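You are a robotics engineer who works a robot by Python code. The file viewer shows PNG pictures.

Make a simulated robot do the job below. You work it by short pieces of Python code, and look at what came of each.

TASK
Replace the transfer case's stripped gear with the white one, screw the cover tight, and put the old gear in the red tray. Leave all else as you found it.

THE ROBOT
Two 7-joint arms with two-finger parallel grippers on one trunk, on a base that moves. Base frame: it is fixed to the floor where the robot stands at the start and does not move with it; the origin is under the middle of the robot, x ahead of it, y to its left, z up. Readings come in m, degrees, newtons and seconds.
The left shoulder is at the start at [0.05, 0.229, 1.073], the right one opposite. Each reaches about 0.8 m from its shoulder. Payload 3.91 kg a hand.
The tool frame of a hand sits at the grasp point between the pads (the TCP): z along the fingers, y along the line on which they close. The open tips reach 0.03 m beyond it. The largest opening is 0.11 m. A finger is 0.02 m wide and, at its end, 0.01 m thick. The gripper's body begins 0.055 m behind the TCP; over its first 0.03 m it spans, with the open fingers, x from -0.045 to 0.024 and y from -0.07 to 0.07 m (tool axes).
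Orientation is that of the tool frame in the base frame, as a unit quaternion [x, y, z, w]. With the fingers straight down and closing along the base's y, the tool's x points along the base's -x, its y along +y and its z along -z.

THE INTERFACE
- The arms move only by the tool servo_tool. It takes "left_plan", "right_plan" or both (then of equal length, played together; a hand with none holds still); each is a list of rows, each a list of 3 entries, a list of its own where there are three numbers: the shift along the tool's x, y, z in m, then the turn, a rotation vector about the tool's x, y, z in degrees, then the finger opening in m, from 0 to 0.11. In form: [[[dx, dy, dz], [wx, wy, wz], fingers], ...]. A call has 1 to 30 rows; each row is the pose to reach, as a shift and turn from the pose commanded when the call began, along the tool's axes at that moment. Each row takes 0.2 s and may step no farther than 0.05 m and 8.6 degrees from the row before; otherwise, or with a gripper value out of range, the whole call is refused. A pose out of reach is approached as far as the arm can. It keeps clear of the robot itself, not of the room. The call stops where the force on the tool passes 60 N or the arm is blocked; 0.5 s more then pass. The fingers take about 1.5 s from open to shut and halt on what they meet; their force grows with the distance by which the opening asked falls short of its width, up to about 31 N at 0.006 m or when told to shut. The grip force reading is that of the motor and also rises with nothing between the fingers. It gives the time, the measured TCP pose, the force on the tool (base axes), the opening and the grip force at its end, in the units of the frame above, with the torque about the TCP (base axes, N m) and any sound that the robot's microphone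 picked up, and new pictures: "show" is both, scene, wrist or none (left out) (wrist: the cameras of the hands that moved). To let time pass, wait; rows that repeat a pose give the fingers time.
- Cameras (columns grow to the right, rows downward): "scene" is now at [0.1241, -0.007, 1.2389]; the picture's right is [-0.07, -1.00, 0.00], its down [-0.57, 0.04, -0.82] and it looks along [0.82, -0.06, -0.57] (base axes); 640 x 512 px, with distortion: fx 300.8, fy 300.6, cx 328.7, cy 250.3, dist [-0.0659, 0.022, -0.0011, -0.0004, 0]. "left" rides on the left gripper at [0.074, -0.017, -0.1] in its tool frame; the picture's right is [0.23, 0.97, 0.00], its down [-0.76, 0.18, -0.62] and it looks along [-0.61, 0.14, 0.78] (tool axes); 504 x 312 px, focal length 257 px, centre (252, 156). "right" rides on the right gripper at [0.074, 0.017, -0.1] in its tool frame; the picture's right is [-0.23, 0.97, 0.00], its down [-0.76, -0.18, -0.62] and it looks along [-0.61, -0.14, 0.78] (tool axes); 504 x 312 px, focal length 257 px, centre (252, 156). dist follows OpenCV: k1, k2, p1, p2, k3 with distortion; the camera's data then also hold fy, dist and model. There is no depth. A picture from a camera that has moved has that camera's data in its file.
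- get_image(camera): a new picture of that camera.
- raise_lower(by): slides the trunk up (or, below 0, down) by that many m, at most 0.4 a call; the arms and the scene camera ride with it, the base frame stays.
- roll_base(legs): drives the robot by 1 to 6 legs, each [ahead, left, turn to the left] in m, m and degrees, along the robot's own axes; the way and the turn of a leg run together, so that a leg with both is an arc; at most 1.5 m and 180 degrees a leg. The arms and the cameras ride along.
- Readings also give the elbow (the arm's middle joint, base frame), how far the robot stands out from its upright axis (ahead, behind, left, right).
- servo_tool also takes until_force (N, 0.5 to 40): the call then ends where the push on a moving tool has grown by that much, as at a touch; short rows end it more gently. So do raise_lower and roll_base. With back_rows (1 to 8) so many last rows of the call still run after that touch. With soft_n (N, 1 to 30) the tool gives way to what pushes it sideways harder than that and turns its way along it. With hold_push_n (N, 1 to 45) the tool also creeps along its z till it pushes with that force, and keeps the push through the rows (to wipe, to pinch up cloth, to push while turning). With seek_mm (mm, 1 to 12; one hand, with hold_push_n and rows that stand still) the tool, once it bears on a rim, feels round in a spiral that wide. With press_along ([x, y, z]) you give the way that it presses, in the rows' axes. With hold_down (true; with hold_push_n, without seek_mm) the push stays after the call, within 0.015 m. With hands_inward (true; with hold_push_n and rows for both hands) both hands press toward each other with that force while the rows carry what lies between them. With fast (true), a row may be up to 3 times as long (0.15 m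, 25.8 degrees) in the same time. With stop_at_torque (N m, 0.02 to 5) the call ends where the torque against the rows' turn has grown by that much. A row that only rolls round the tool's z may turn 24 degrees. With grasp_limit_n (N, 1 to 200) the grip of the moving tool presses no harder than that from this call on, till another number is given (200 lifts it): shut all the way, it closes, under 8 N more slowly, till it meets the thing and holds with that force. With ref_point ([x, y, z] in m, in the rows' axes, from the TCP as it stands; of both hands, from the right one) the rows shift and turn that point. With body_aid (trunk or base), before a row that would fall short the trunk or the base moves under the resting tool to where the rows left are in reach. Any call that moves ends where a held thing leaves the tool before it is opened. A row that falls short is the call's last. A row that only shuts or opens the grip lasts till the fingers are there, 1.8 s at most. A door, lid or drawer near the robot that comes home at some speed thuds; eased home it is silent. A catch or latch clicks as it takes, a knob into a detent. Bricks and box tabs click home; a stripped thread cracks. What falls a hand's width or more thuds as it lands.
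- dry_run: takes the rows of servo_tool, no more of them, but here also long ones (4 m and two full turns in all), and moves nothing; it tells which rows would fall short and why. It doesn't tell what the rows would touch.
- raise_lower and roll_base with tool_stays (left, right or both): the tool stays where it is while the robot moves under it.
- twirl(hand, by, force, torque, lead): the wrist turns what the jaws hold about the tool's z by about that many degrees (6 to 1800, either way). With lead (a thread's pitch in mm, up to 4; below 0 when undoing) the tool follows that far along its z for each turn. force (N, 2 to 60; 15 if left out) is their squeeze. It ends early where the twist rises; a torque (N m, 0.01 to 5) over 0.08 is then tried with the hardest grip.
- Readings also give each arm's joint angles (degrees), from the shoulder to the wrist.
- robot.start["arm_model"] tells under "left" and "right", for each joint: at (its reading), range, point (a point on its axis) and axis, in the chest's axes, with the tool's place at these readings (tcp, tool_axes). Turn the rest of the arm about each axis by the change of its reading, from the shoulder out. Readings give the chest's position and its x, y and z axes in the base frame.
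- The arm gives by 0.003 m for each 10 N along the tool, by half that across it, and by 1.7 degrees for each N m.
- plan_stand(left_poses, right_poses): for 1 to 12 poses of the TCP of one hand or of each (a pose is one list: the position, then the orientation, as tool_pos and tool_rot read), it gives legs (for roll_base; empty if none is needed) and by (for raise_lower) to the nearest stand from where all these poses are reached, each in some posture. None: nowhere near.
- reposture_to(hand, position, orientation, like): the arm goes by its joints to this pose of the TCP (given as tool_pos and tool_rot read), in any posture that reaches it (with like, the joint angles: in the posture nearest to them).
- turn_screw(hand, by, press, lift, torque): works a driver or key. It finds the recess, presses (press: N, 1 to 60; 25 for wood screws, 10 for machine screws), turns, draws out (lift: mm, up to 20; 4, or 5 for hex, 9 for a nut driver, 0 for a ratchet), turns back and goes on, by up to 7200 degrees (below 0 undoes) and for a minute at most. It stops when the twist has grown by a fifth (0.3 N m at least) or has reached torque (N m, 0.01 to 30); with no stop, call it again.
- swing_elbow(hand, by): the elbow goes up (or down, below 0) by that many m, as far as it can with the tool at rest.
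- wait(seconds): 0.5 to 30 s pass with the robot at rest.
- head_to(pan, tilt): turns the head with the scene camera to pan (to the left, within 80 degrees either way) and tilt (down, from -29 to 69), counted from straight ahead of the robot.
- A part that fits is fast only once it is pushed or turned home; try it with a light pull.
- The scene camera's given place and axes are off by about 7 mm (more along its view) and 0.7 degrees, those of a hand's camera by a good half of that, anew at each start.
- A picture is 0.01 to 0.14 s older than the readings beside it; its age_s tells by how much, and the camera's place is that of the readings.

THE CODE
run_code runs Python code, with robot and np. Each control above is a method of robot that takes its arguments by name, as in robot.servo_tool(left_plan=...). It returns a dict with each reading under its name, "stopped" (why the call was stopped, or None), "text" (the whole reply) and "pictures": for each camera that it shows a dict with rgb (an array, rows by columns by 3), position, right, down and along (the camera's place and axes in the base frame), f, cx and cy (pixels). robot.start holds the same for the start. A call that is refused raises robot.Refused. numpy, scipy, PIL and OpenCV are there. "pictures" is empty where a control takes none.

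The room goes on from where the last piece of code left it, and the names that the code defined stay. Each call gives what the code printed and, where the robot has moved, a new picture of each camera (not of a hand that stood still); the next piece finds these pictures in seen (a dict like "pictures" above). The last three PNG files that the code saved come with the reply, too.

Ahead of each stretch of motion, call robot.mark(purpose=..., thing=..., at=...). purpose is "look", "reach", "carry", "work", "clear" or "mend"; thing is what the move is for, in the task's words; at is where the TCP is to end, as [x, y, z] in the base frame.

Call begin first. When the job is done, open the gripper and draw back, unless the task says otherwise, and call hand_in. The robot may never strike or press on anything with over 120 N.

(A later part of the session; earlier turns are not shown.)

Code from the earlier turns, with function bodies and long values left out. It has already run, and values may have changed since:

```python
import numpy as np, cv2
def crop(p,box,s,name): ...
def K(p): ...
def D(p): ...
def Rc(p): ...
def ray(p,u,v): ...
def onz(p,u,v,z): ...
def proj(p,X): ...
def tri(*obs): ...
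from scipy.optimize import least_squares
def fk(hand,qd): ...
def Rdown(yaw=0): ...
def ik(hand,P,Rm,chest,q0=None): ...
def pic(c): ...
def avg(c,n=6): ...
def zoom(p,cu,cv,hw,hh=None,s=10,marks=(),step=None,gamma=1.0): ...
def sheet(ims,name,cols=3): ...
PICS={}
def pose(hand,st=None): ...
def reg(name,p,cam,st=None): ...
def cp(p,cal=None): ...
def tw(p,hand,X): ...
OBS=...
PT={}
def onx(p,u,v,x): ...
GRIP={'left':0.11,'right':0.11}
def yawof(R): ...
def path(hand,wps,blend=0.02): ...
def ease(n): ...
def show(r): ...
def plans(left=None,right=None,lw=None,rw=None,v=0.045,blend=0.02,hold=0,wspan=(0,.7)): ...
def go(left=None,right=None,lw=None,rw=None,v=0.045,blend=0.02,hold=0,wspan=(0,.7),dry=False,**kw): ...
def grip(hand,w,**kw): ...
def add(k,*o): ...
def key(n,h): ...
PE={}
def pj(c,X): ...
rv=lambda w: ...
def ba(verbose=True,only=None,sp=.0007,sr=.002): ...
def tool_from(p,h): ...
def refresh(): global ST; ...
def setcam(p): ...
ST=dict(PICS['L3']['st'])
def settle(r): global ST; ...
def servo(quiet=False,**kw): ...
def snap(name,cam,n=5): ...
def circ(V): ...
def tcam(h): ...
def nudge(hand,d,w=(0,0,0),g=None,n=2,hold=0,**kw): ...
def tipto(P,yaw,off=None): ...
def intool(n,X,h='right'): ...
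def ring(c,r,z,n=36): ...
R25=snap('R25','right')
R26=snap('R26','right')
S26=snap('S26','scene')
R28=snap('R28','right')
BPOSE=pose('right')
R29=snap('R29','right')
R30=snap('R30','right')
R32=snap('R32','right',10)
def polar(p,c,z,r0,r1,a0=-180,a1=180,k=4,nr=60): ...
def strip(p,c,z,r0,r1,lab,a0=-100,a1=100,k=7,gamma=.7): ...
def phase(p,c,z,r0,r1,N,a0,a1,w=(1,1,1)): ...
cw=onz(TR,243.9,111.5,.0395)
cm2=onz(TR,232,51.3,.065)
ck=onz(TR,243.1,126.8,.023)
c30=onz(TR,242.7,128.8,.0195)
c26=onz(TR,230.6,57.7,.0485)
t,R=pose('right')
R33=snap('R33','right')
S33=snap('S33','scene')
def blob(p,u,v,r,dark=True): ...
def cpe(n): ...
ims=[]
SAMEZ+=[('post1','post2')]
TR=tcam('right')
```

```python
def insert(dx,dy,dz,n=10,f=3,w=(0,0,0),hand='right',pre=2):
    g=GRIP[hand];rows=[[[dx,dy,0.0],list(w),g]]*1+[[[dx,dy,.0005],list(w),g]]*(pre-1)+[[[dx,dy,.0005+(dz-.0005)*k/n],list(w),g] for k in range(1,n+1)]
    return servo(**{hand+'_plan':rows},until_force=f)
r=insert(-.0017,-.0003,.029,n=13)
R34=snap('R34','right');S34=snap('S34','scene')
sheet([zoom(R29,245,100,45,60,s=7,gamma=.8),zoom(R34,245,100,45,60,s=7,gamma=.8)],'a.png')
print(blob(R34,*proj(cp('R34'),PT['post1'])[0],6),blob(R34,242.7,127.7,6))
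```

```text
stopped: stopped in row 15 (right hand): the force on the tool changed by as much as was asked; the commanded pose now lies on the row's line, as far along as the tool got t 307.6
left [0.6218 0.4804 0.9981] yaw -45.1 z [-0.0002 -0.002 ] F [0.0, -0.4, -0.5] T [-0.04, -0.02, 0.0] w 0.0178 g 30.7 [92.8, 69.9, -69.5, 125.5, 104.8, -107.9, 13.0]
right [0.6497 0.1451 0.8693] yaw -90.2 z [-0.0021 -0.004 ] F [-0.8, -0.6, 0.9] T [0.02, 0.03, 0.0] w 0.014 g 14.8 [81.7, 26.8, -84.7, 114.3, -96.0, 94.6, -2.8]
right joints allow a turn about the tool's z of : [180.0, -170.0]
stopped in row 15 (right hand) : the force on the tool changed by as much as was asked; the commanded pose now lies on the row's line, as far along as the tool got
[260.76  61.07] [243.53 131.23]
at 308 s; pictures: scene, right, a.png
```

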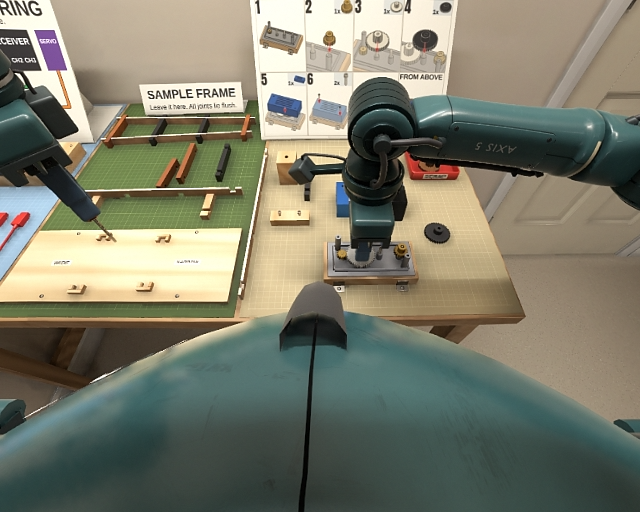

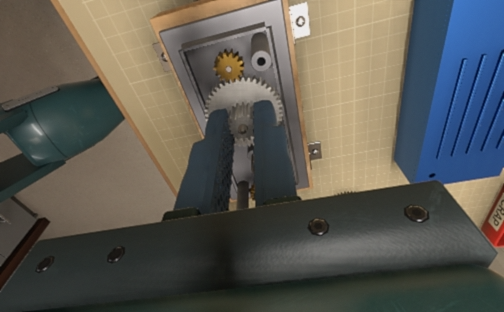

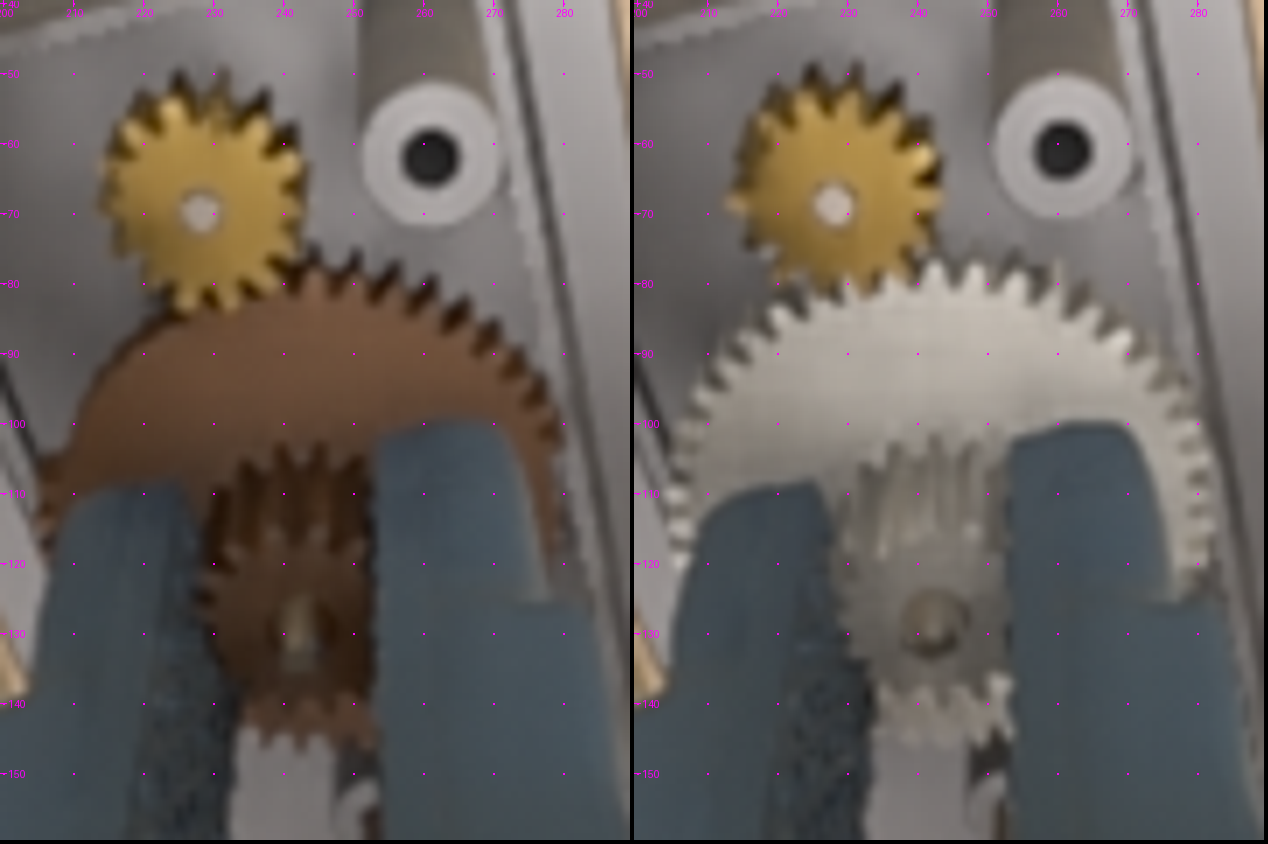

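```python
R34b=snap('R34b','right',16)
sheet([zoom(R29,236,80,22,16,s=15,gamma=.7),zoom(R34b,236,80,22,16,s=15,gamma=.9),zoom(R29,243,126,22,16,s=15,gamma=.5),zoom(R34b,243,126,22,16,s=15,gamma=.8)],'a.png',2)
pm=blob(R34,228,68.7,5,False);print(pm)
print('motor',phase(R29,onz(TR,228.3,69.95,.0305),.031,.0063,.0077,14,-130,130,(1,1,-2)),phase(R34,onz(TR,*pm,.0312),.0317,.0063,.0077,14,-130,130,(1,1,-2)))
for n in('R29','R33','R34'):
    st=PICS[n]['st'];print(n,fk('right',st['right_joint angles'])[0],st['trunk travel left (down, up)'])
sheet([zoom(R28,240,95,45,50,s=7,gamma=.7),zoom(R32,240,95,45,50,s=7)],'b.png')
```

```text
[228.15  68.89]
motor (-0.54, 11.5, 14.2) (-0.68, 10.7, 14.3)
R29 [ 0.3685 -0.0535 -0.21  ] [-0.299, 0.204]
R33 [ 0.3689 -0.0523 -0.1823] [-0.299, 0.204]
R34 [ 0.3684 -0.0538 -0.2084] [-0.298, 0.205]
at 308 s; pictures: a.png, b.png
```

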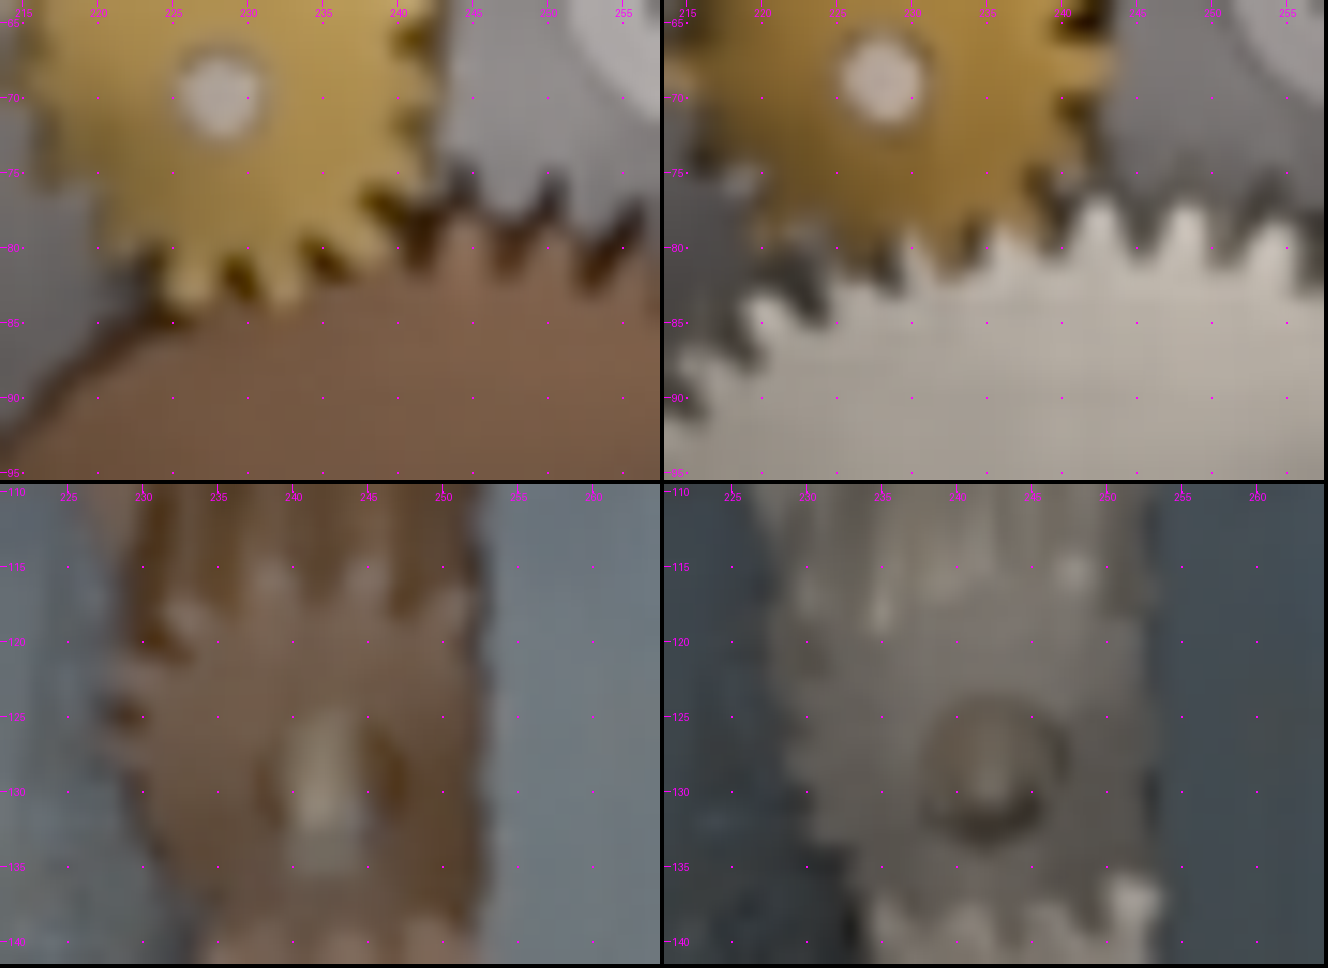

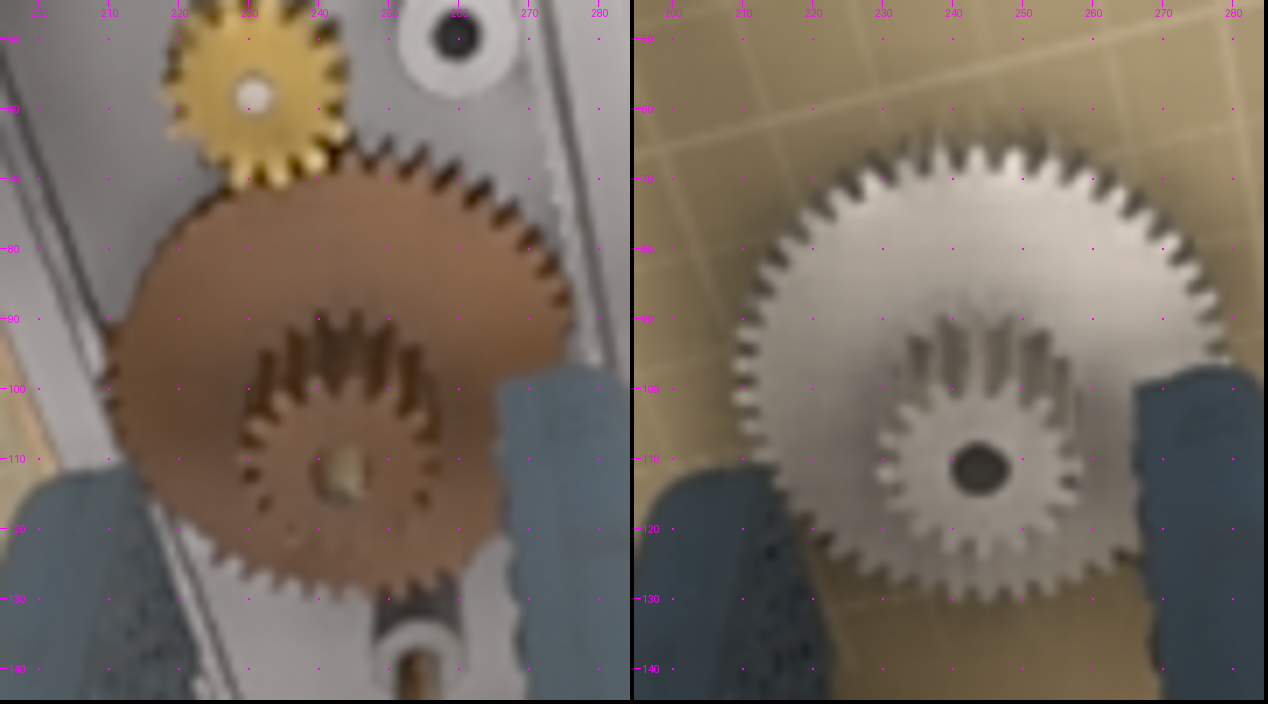

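```python
robot.mark(purpose='work',thing='white gear',at=[.6492,.145,.868])
rows=[[[0,0,0],[0,0,a],0.0] for a in(0,0,2,4,2,0,-2,-4,-2,0,0,0)]
r=servo(right_plan=rows,hold_push_n=4)
R35=snap('R35','right',10)
sheet([zoom(R29,236,80,22,16,s=15,gamma=.7),zoom(R35,236,80,22,16,s=15,gamma=.9),zoom(R29,243,126,22,16,s=15,gamma=.5),zoom(R35,243,126,22,16,s=15,gamma=.8)],'a.png',2)
print(blob(R35,261,62,6),fk('right',ST['right_joint angles'])[0])
```

```text
stopped: None t 310.3
left [0.6217 0.4803 0.9982] yaw -45.1 z [ 0.001  -0.0024] F [-0.6, 0.3, 0.5] T [-0.01, 0.01, 0.0] w 0.0178 g 30.9 [92.8, 69.9, -69.5, 125.5, 104.8, -107.9, 13.0]
right [0.649  0.1447 0.8699] yaw -90.1 z [-0.0027 -0.0024] F [-1.1, -0.9, 4.6] T [-0.02, 0.02, 0.01] w 0.014 g 15.1 [81.6, 26.8, -84.6, 114.3, -96.1, 94.6, -2.9]
left_mean force : [-0.11, -0.08, -0.23]
right_mean force : [-0.48, -0.71, 3.61]
right joints allow a turn about the tool's z of : [180.0, -170.0]
[261.    61.56] [ 0.3686 -0.0535 -0.2084]
at 310 s; pictures: scene, a.png
```

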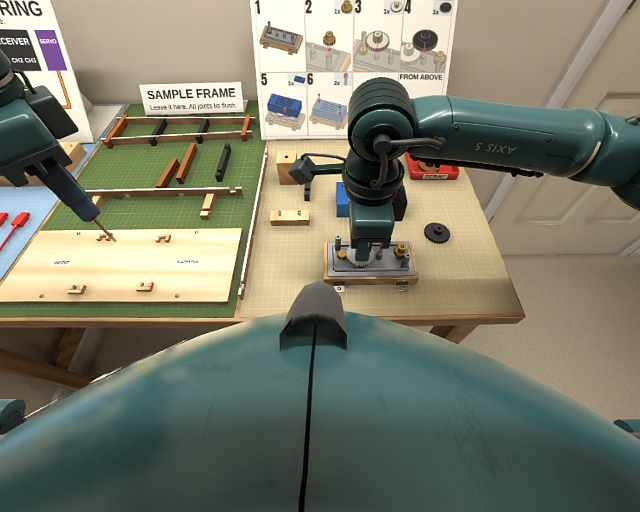

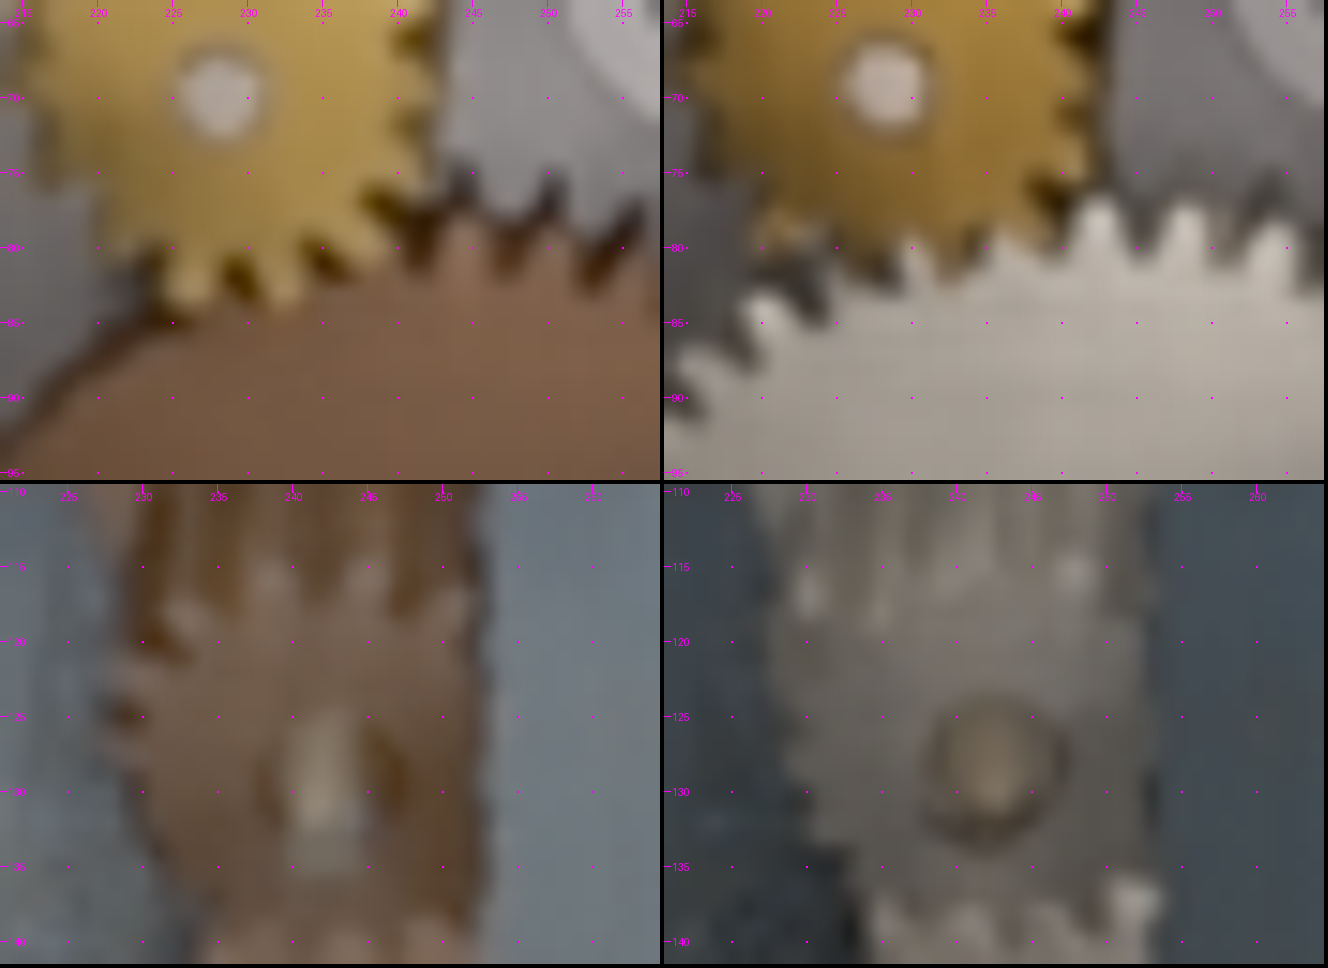

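```python
robot.mark(purpose='clear',thing='white gear',at=[.649,.115,.897])
servo(right_plan=[[[0,0,-.001],[0,0,0],0.028]],quiet=True)
R36=snap('R36','right',10)
t,R=pose('right')
go(right=[(t+[0,0,.026],None),([.6485,.115,.897],-90.1)],v=.025,blend=.008)
R37=snap('R37','right',10);S37=snap('S37','scene',10)
sheet([zoom(R26,230,45,42,45,s=8,gamma=.7),zoom(R37,230,45,42,45,s=8,gamma=.9)],'a.png',2);sheet([zoom(R29,245,100,45,50,s=7,gamma=.8),zoom(R36,245,100,45,50,s=7,gamma=.8)],'b.png')
sheet([zoom(S26,357,254,22,16,s=15,gamma=.8),zoom(S37,357,254,22,16,s=15)],'c.png')
```

```text
stopped: None t 312.3
left [0.6219 0.4804 0.9981] yaw -45.1 z [-0.0001 -0.002 ] F [-0.2, 0.9, -0.8] T [-0.02, -0.03, 0.01] w 0.0178 g 30.8 [92.8, 69.9, -69.5, 125.5, 104.8, -107.9, 13.0]
right [0.6479 0.1124 0.8976] yaw -90.2 z [0.001  0.0023] F [-0.6, -0.4, -0.3] T [-0.01, -0.01, 0.02] w 0.0281 g 0.0 [83.8, 32.7, -81.4, 118.1, -92.2, 96.9, -5.0]
right joints allow a turn about the tool's z of : [180.0, -160.0]
at 312 s; pictures: scene, right, a.png, b.png, c.png
```

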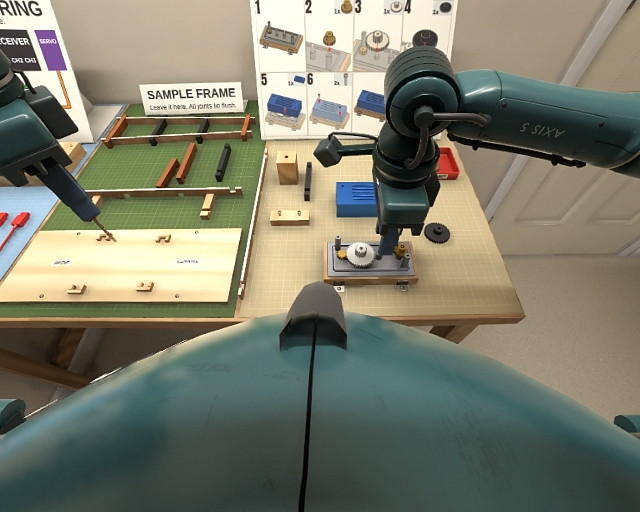

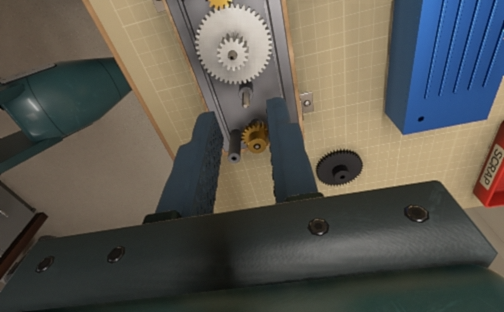

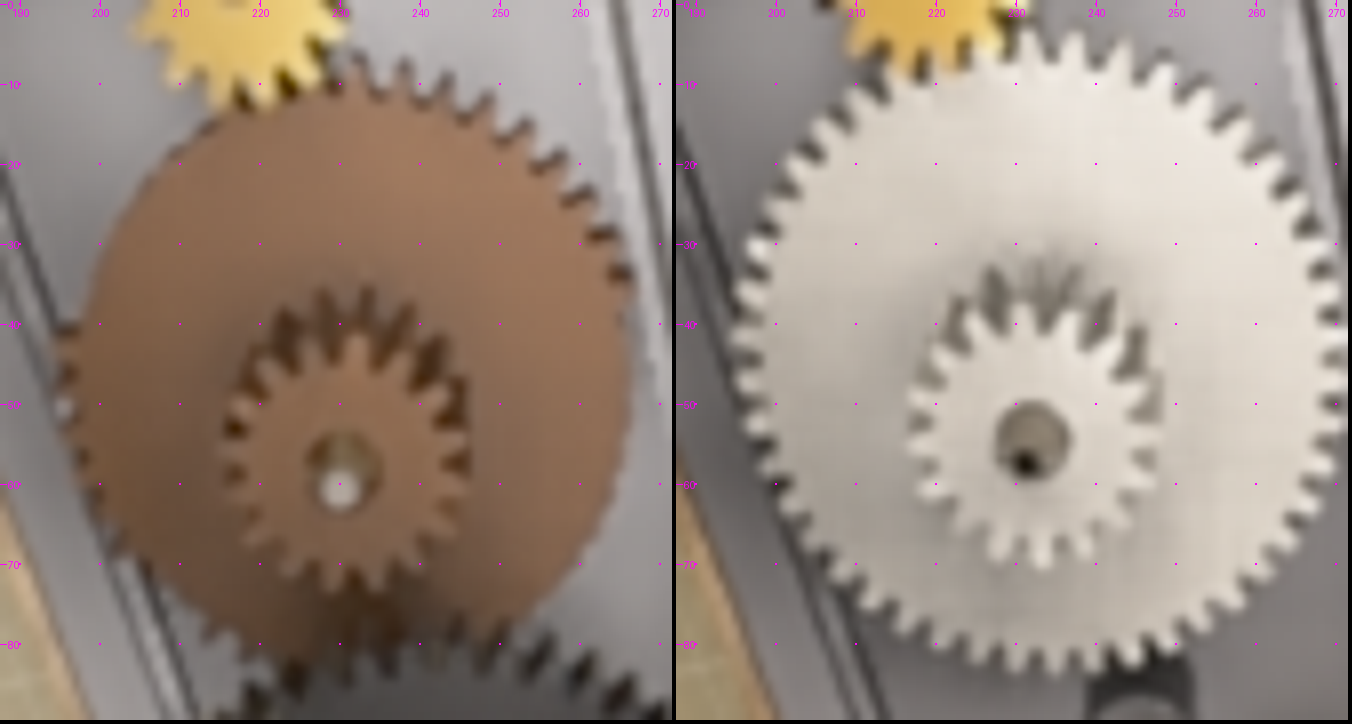

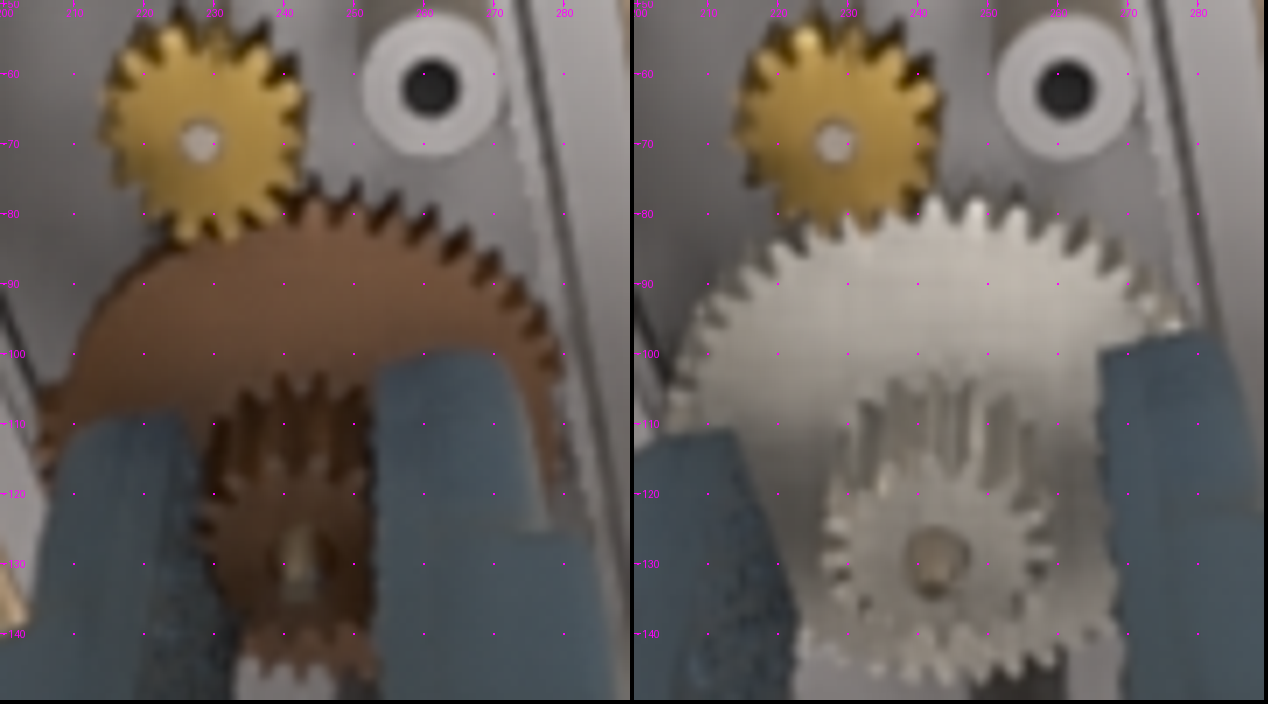

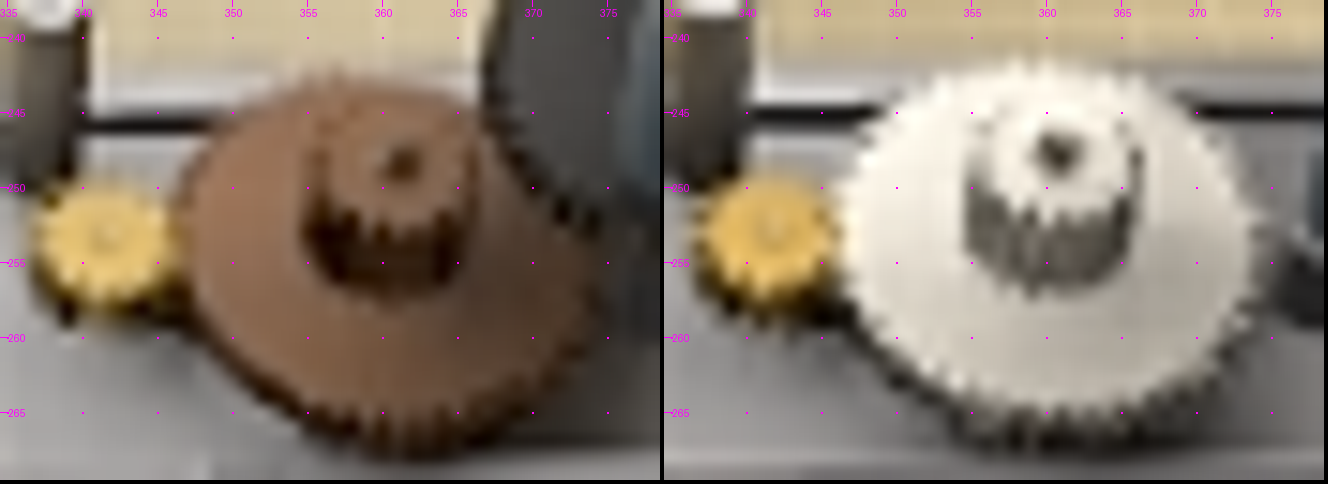

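```python
add('post1',('R36',*blob(R36,261,62,6)));add('pinM',('R36',*blob(R36,228,70,5,False)))
add('post2',('R37',*blob(R37,234,157,3)));add('pinB',('R37',231.3,57.5));add('bBR',('R37',*blob(R37,307,102,3,False)))
add('hubW',('R36',242.7,129.0),('R37',232.1,54.6));add('kpark',('R37',*blob(R37,343,175,3)),('R27',243.1,126.8))
ba(only=['hubB','hubW','pinB','pinK','kpark']);TR=tcam('right')
sheet([zoom(R37,248,125,30,45,s=8,gamma=.7,marks=[proj(cpe('R37'),PT['pinK'])[0]]),zoom(R37,339,168,30,s=8,gamma=.6,marks=[OBS['kpark'][0][1:]])],'a.png')
```

```text
T R2 right [0.0096 0.0559 0.03  ] [-0.118 -1.009]
scene [ 4.0441 -0.4897 -9.1337] [ 0.0708 -0.015   0.179 ]
left [-2.2129  0.3897 -8.6307] [-0.4765  0.0061  0.1598]
right [ 4.4321 -1.3814  0.1937] [-0.2426  0.2509 -0.0681]
g [-0.0004  0.0008  0.    ] cost 33.75549808348728
 pe L2 [ 0.2 -0.5 -0.2] [-0.   -0.03 -0.03]
 pe L3 [-0.4  0.   0.1] [-0.04  0.04  0.24]
 pe L5 [-0.2 -0.4  0.1] [-0.02 -0.02 -0.07]
 pe L8 [ 0.  -0.3  0.1] [-0.01 -0.01 -0.02]
 pe L9 [-0.8  0.3 -0. ] [-0.01  0.06  0.03]
 pe R10 [ 1.2  0.3 -0.6] [0.01 0.03 0.02]
 pe R12 [-0.3 -0.5 -0.1] [ 0.03 -0.01 -0.02]
 pe R13 [-0.1  0.3 -0.1] [ 0.   -0.    0.01]
 pe R2 [0.5 0.4 0.3] [ 0.04 -0.04 -0.07]
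 pe R24 [ 0.5  0.6 -0.4] [ 0.02 -0.   -0.01]
 pe R27 [-0.2 -0.2  0.2] [-0.  0. -0.]
 pe R28 [ 1.1 -0.1  0.4] [-0.02 -0.   -0.01]
 pe R29 [-0.4  0.7  0.1] [-0.    0.01 -0.01]
 pe R3 [ 0.1 -0.2  0.4] [ 0.   -0.01 -0.01]
 pe R30 [-0.7 -0.2 -0.6] [0.02 0.   0.01]
 pe R33 [ 0.7 -0.2  0.3] [-0.01 -0.01 -0.  ]
 pe R36 [-0.3 -0.3  0.1] [-0.    0.    0.01]
 pe R37 [-0.   1.1 -0.5] [ 0.03 -0.01  0.03]
hubB [0.649  0.1451 0.8487]
hubW [0.649  0.1449 0.8481]
pinB [0.6489 0.1449 0.8532]
pinK [0.6491 0.1152 0.8532]
kpark [ 0.7165 -0.0006  0.8137]
at 312 s; pictures: a.png
```

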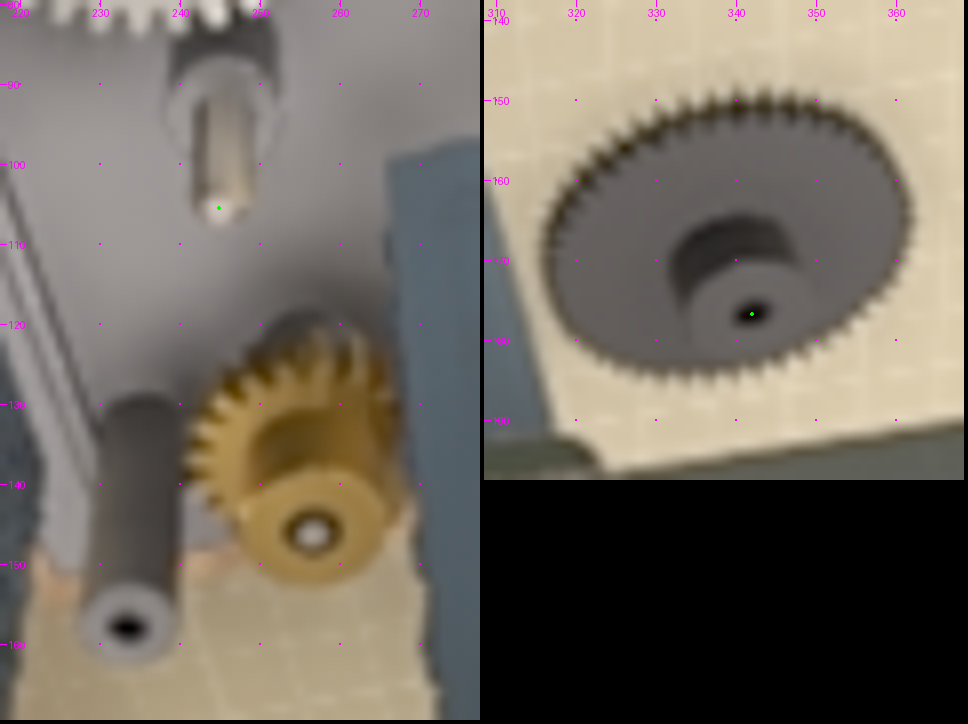

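```python
g=np.array([.7166,.0002,.8375])
robot.mark(purpose='reach',thing='black gear',at=g.tolist())
go(right=[([.68,.07,.90],-90.1),([g[0],g[1],.885],-90.1),(g,-90.1)],v=.035,blend=.015,quiet=True)
R38=snap('R38','right');m=blob(R38,243,126.8,7);print(m,onz(TR,*m,.0235))
assert np.hypot(*onz(TR,*m,.0235)[:2])<.003
grip('right',0.0,grasp_limit_n=15)
assert .012<ST['right_width']<.018
t,R=pose('right')
robot.mark(purpose='carry',thing='black gear',at=[.649,.115,.876])
go(right=[(t+[0,0,.07],None),([.651,.112,.91],-90.1),([.649,.115,.896],-90.1)],v=.035,blend=.015)
R39=snap('R39','right');S39=snap('S39','scene')
sheet([zoom(R26,245,105,45,65,s=7,gamma=.7),zoom(R39,245,105,45,65,s=7,gamma=.7)],'a.png')
```

```text
[241.85 128.51] [-0.0017 -0.0011  0.0235]
stopped: None t 315.1
left [0.6219 0.4803 0.9981] yaw -45.1 z [-0.0001 -0.002 ] F [0.7, 0.1, -0.8] T [0.01, -0.01, 0.0] w 0.0178 g 30.2 [92.8, 69.9, -69.5, 125.5, 104.8, -107.9, 13.0]
right [0.717  0.0005 0.8351] yaw -90.3 z [0.0008 0.0008] F [-0.6, -0.2, -0.5] T [0.02, 0.01, 0.0] w 0.0156 g 13.6 [76.9, 48.0, -83.2, 108.1, -99.2, 89.8, -30.2]
left_mean force : [0.32, 0.3, -0.53]
right_mean force : [-0.21, 0.15, 0.17]
right joints allow a turn about the tool's z of : [200.0, -140.0]
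stopped: None t 317.2
left [0.6219 0.4803 0.9981] yaw -45.1 z [-0.0001 -0.002 ] F [-1.1, 0.2, -1.1] T [0.02, 0.03, -0.02] w 0.0178 g 31.5 [93.1, 69.8, -69.4, 125.3, 105.0, -108.1, 13.1]
right [0.6491 0.1153 0.897 ] yaw -90.2 z [0.0009 0.0006] F [-0.2, -0.5, 0.6] T [0.02, 0.02, -0.03] w 0.0151 g 13.4 [84.5, 32.3, -81.8, 117.7, -91.8, 96.7, -4.8]
right joints allow a turn about the tool's z of : [180.0, -160.0]
at 317 s; pictures: scene, right, a.png
```

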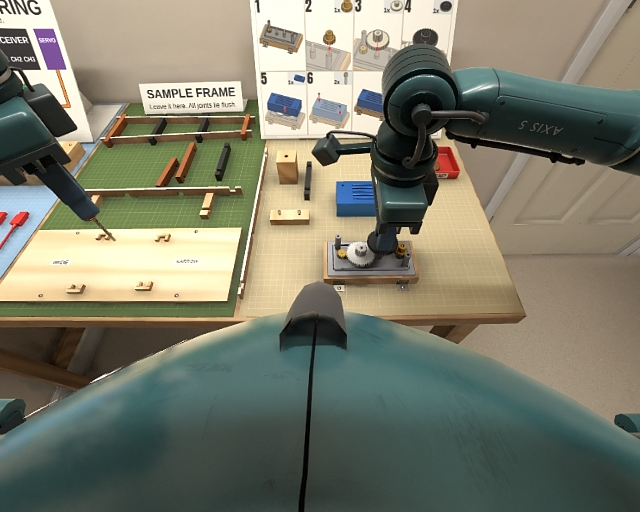

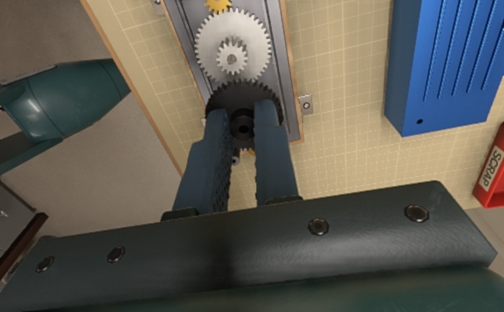

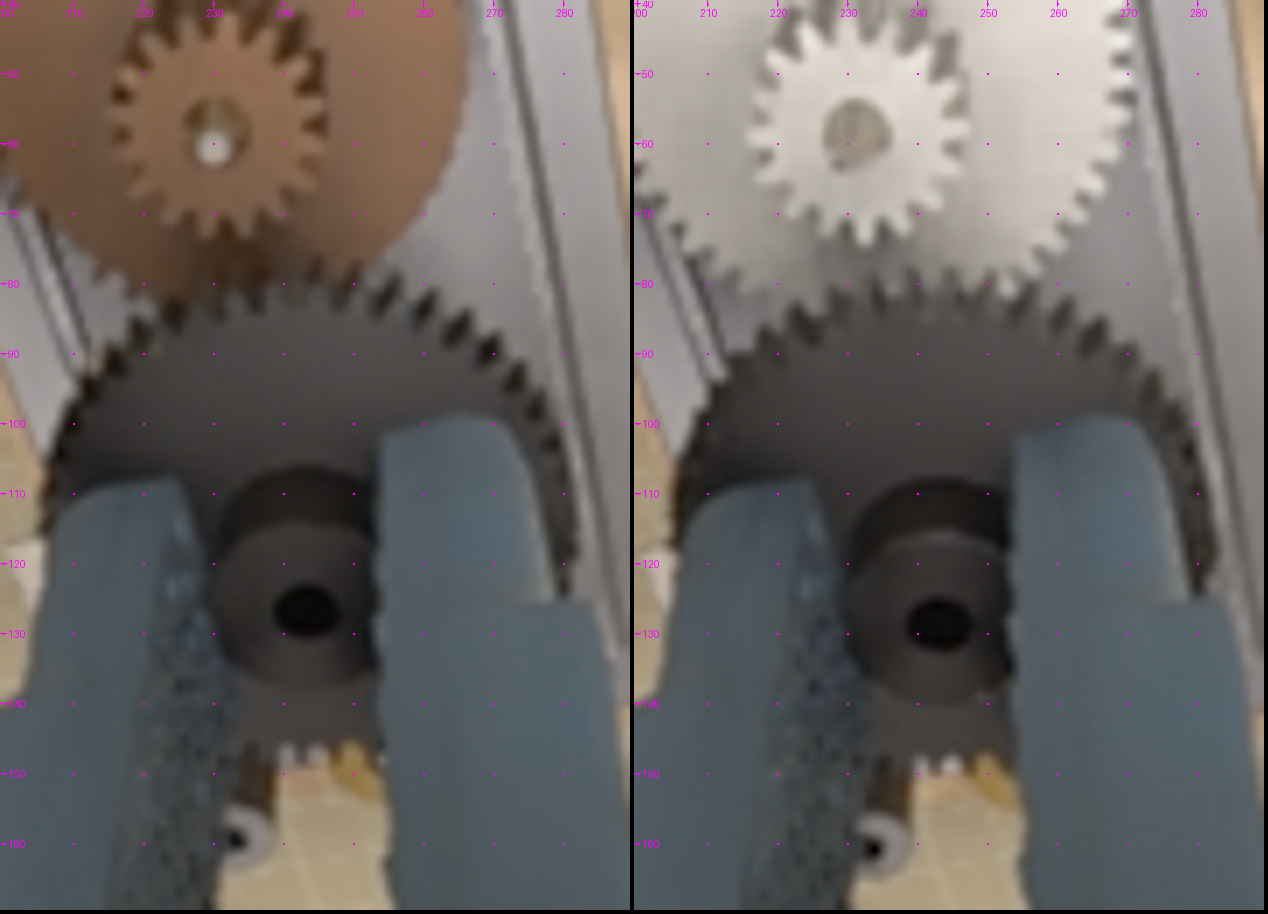

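```python
def locate(n,obs,h='right',sp=.0007,sr=.0015):
    p=cp(n);t,R=pose(h,p['st']);Rc_=Rc(p)
    def f(d):
        Q=rv(d[3:]);c=(t+d[:3]+Q@(p['position']-t),Q@Rc_,p)
        return np.r_[np.concatenate([(pj(c,PT[k])-uv)/.3 for k,uv in obs.items()]),d/([sp]*3+[sr]*3)]
    s=least_squares(f,np.zeros(6),x_scale=.001);PE[key(n,h)]=s.x;print('res px',np.round(s.fun[:-6]*.3,1),'d',np.round(s.x[:3]*1000,1))
locate('R39',dict(hubW=blob(R39,231.3,58.7,7),post2=(233,160.5),bBR=blob(R39,306,105,3,False)))
print(intool('R39',PT['pinK'])*1000)
m=blob(R39,243,128.6,7);print(m,[onz(TR,*m,z)*1000 for z in(.021,.022,.023)])
ck=onz(TR,*m,.022);print(phase(R39,ck,.032,.021,.0225,44,20,85),phase(R39,ck,.032,.021,.0225,44,-45,20),phase(R26,onz(TR,243.1,126.8,.023),.033,.021,.0225,44,20,85))
c=intool('R39',PT['hubW']);print(phase(R39,c,c[2],.007,.0085,16,-180,180))
sheet([strip(R26,onz(TR,243.1,126.8,.023),.033,.018,.026,'before'),strip(R39,ck,.032,.018,.026,'now'),strip(R39,c,c[2],.005,.011,'white',80,280)],'a.png',1)
```

```text
res px [ 0.1 -0.  -0.1  0.1 -0.1 -0.2] d [-0.   0.5 -0.1]
[-0.634   0.0181 43.6641]
[244.22 128.87] [array([-0.6467,  0.5978, 21.    ]), array([-1.2657,  0.4208, 22.    ]), array([-1.8846,  0.2438, 23.    ])]
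(-1.76, 10.3, 44.6) (-2.32, 5.1, 46.9) (-0.1, 20.3, 44.2)
(-11.05, 50.4, 16.3)
at 317 s; pictures: a.png
```

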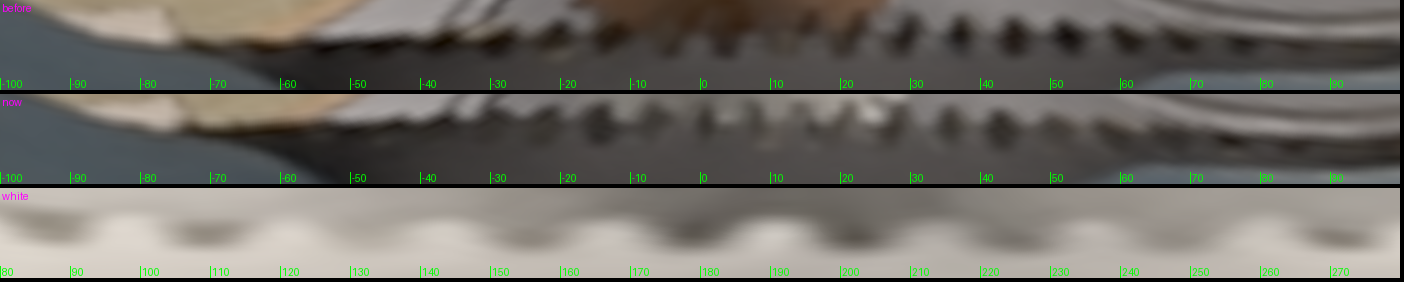

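```python
r=insert(.0003,.0001,.026,n=12,pre=1)
R40=snap('R40','right');S40=snap('S40','scene')
sheet([zoom(R25,240,110,45,60,s=7,gamma=.7),zoom(R40,240,110,45,60,s=7,gamma=.7)],'a.png')
```

```text
stopped: stopped in row 8 (right hand): the force on the tool changed by as much as was asked; the commanded pose now lies on the row's line, as far along as the tool got t 319.2
left [0.6219 0.4803 0.9981] yaw -45.1 z [-0.0001 -0.002 ] F [-0.4, -0.7, -0.4] T [-0.01, -0.01, -0.01] w 0.0178 g 30.7 [93.1, 69.8, -69.4, 125.3, 105.0, -108.1, 13.1]
right [0.6493 0.1159 0.8876] yaw -90.3 z [0.     0.0003] F [0.0, -0.3, -0.5] T [-0.06, 0.01, -0.03] w 0.0151 g 13.0 [83.5, 32.3, -82.7, 117.6, -93.1, 95.9, -5.0]
right joints allow a turn about the tool's z of : [180.0, -160.0]
stopped in row 8 (right hand) : the force on the tool changed by as much as was asked; the commanded pose now lies on the row's line, as far along as the tool got
at 319 s; pictures: scene, right, a.png
```

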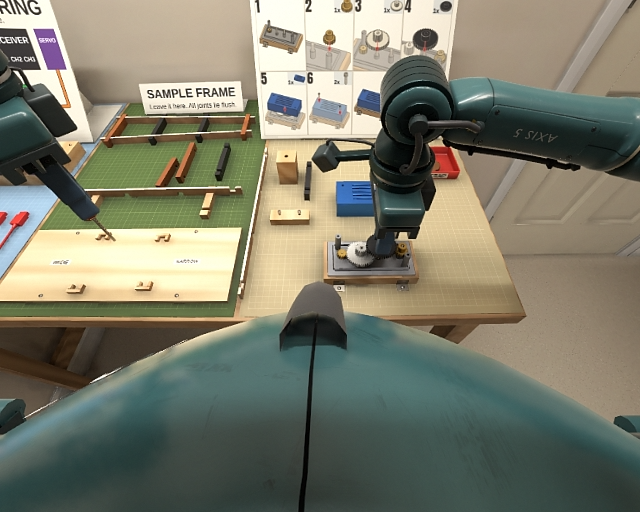

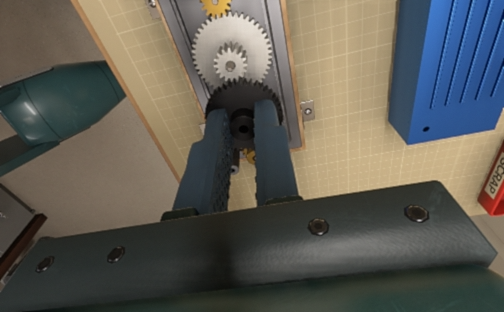

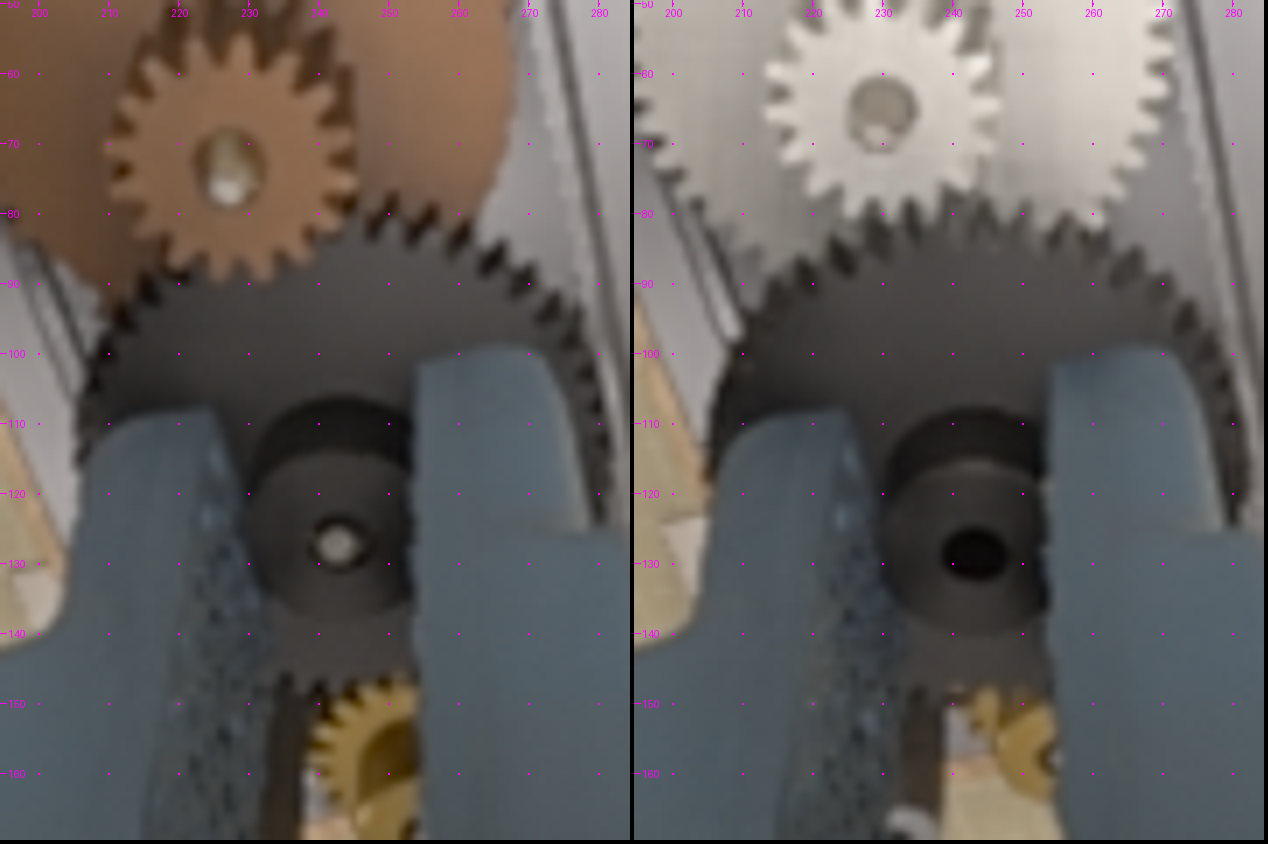

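```python
locate('R40',dict(hubW=blob(R40,230,65.3,7),bBR=blob(R40,308,111,3,False)));print(intool('R40',PT['pinK'])*1000,intool('R40',PT['hubW'])*1000)
robot.mark(purpose='work',thing='black gear',at=[.649,.115,.875])
rows=[[[0,0,0],[0,0,a],0.0] for a in(0,2,4,6,3,0,-3,-6,-4,-2,0,0,0,0)]
r=servo(right_plan=rows,hold_push_n=3)
R41=snap('R41','right');S41=snap('S41','scene')
sheet([zoom(R25,240,110,45,60,s=7,gamma=.7),zoom(R41,240,110,45,60,s=7,gamma=.7)],'a.png')
```

```text
res px [-0.   0.1  0.1 -0.2] d [ 0.   0.2 -0.2]
[-0.9696 -0.2324 34.2284] [28.7456 -0.3928 39.3339]
stopped: None t 322.2
left [0.6219 0.4803 0.998 ] yaw -45.1 z [ 0.0007 -0.0022] F [0.3, 0.7, 0.0] T [0.05, 0.0, -0.02] w 0.0178 g 31.1 [93.1, 69.8, -69.4, 125.3, 105.0, -108.1, 13.1]
right [0.6483 0.1162 0.8802] yaw -90.0 z [-0.0005 -0.0084] F [-0.6, -3.6, 1.0] T [-0.07, 0.02, -0.01] w 0.0151 g 13.4 [82.8, 32.0, -83.2, 117.3, -94.1, 95.8, -5.2]
left_mean force : [-0.12, -0.09, -0.38]
right_mean force : [-1.09, -3.3, 1.07]
right joints allow a turn about the tool's z of : [180.0, -160.0]
at 322 s; pictures: scene, right, a.png
```

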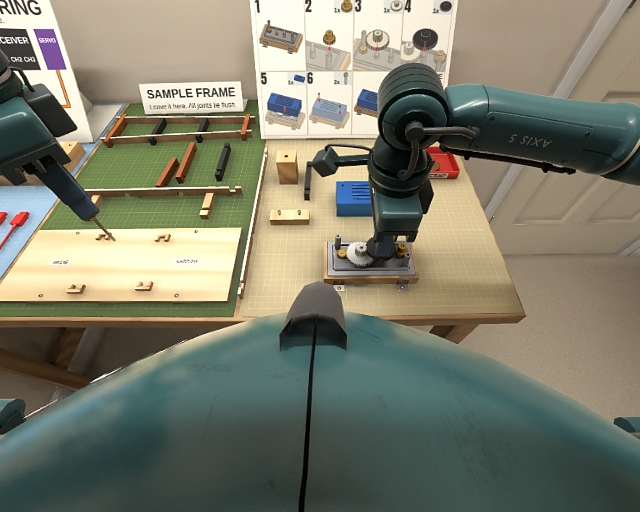

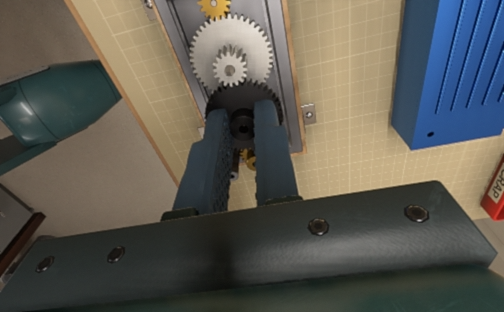

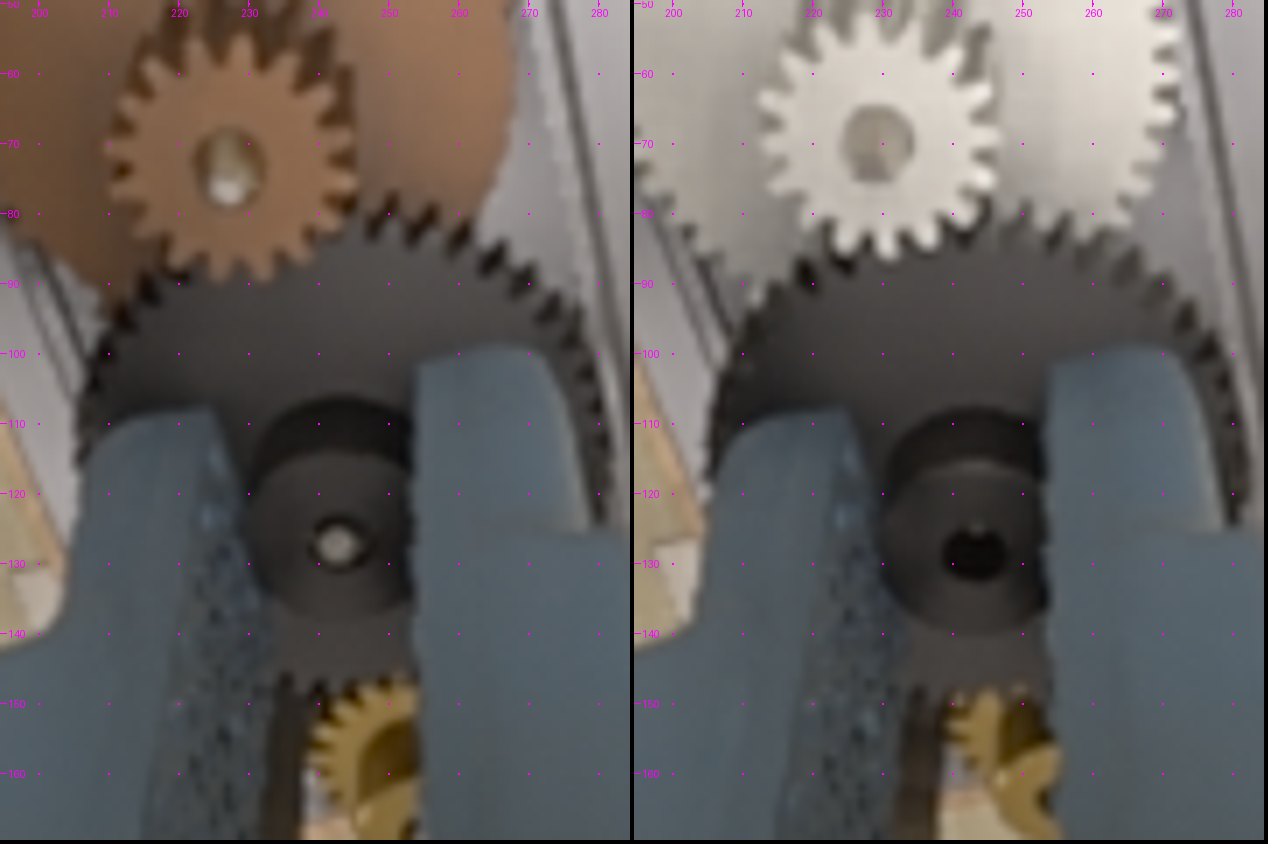

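```python
rows=[[[-.001,-.0003,0],[0,0,a],0.0] for a in(0,2,4,2,0,-2,-4,-2,0,0,0,0)]
r=servo(right_plan=rows,hold_push_n=4)
R42=snap('R42','right');S42=snap('S42','scene')
sheet([zoom(R25,240,110,45,60,s=7,gamma=.7),zoom(R42,240,110,45,60,s=7,gamma=.7)],'a.png')
```

```text
stopped: None t 324.8
left [0.6217 0.4806 0.998 ] yaw -45.1 z [ 0.0016 -0.0027] F [0.4, -0.6, -0.9] T [0.02, -0.01, 0.0] w 0.0178 g 31.5 [93.1, 69.8, -69.4, 125.3, 105.0, -108.1, 13.1]
right [0.6492 0.1167 0.8738] yaw -89.9 z [0.0069 0.0029] F [-0.6, -0.3, 5.2] T [-0.02, 0.02, 0.02] w 0.0151 g 13.6 [81.9, 32.5, -83.6, 117.8, -95.5, 94.9, -5.3]
left_mean force : [-0.18, -0.03, -0.01]
right_mean force : [0.88, -0.47, 3.67]
right joints allow a turn about the tool's z of : [180.0, -160.0]
at 325 s; pictures: scene, right, a.png
```

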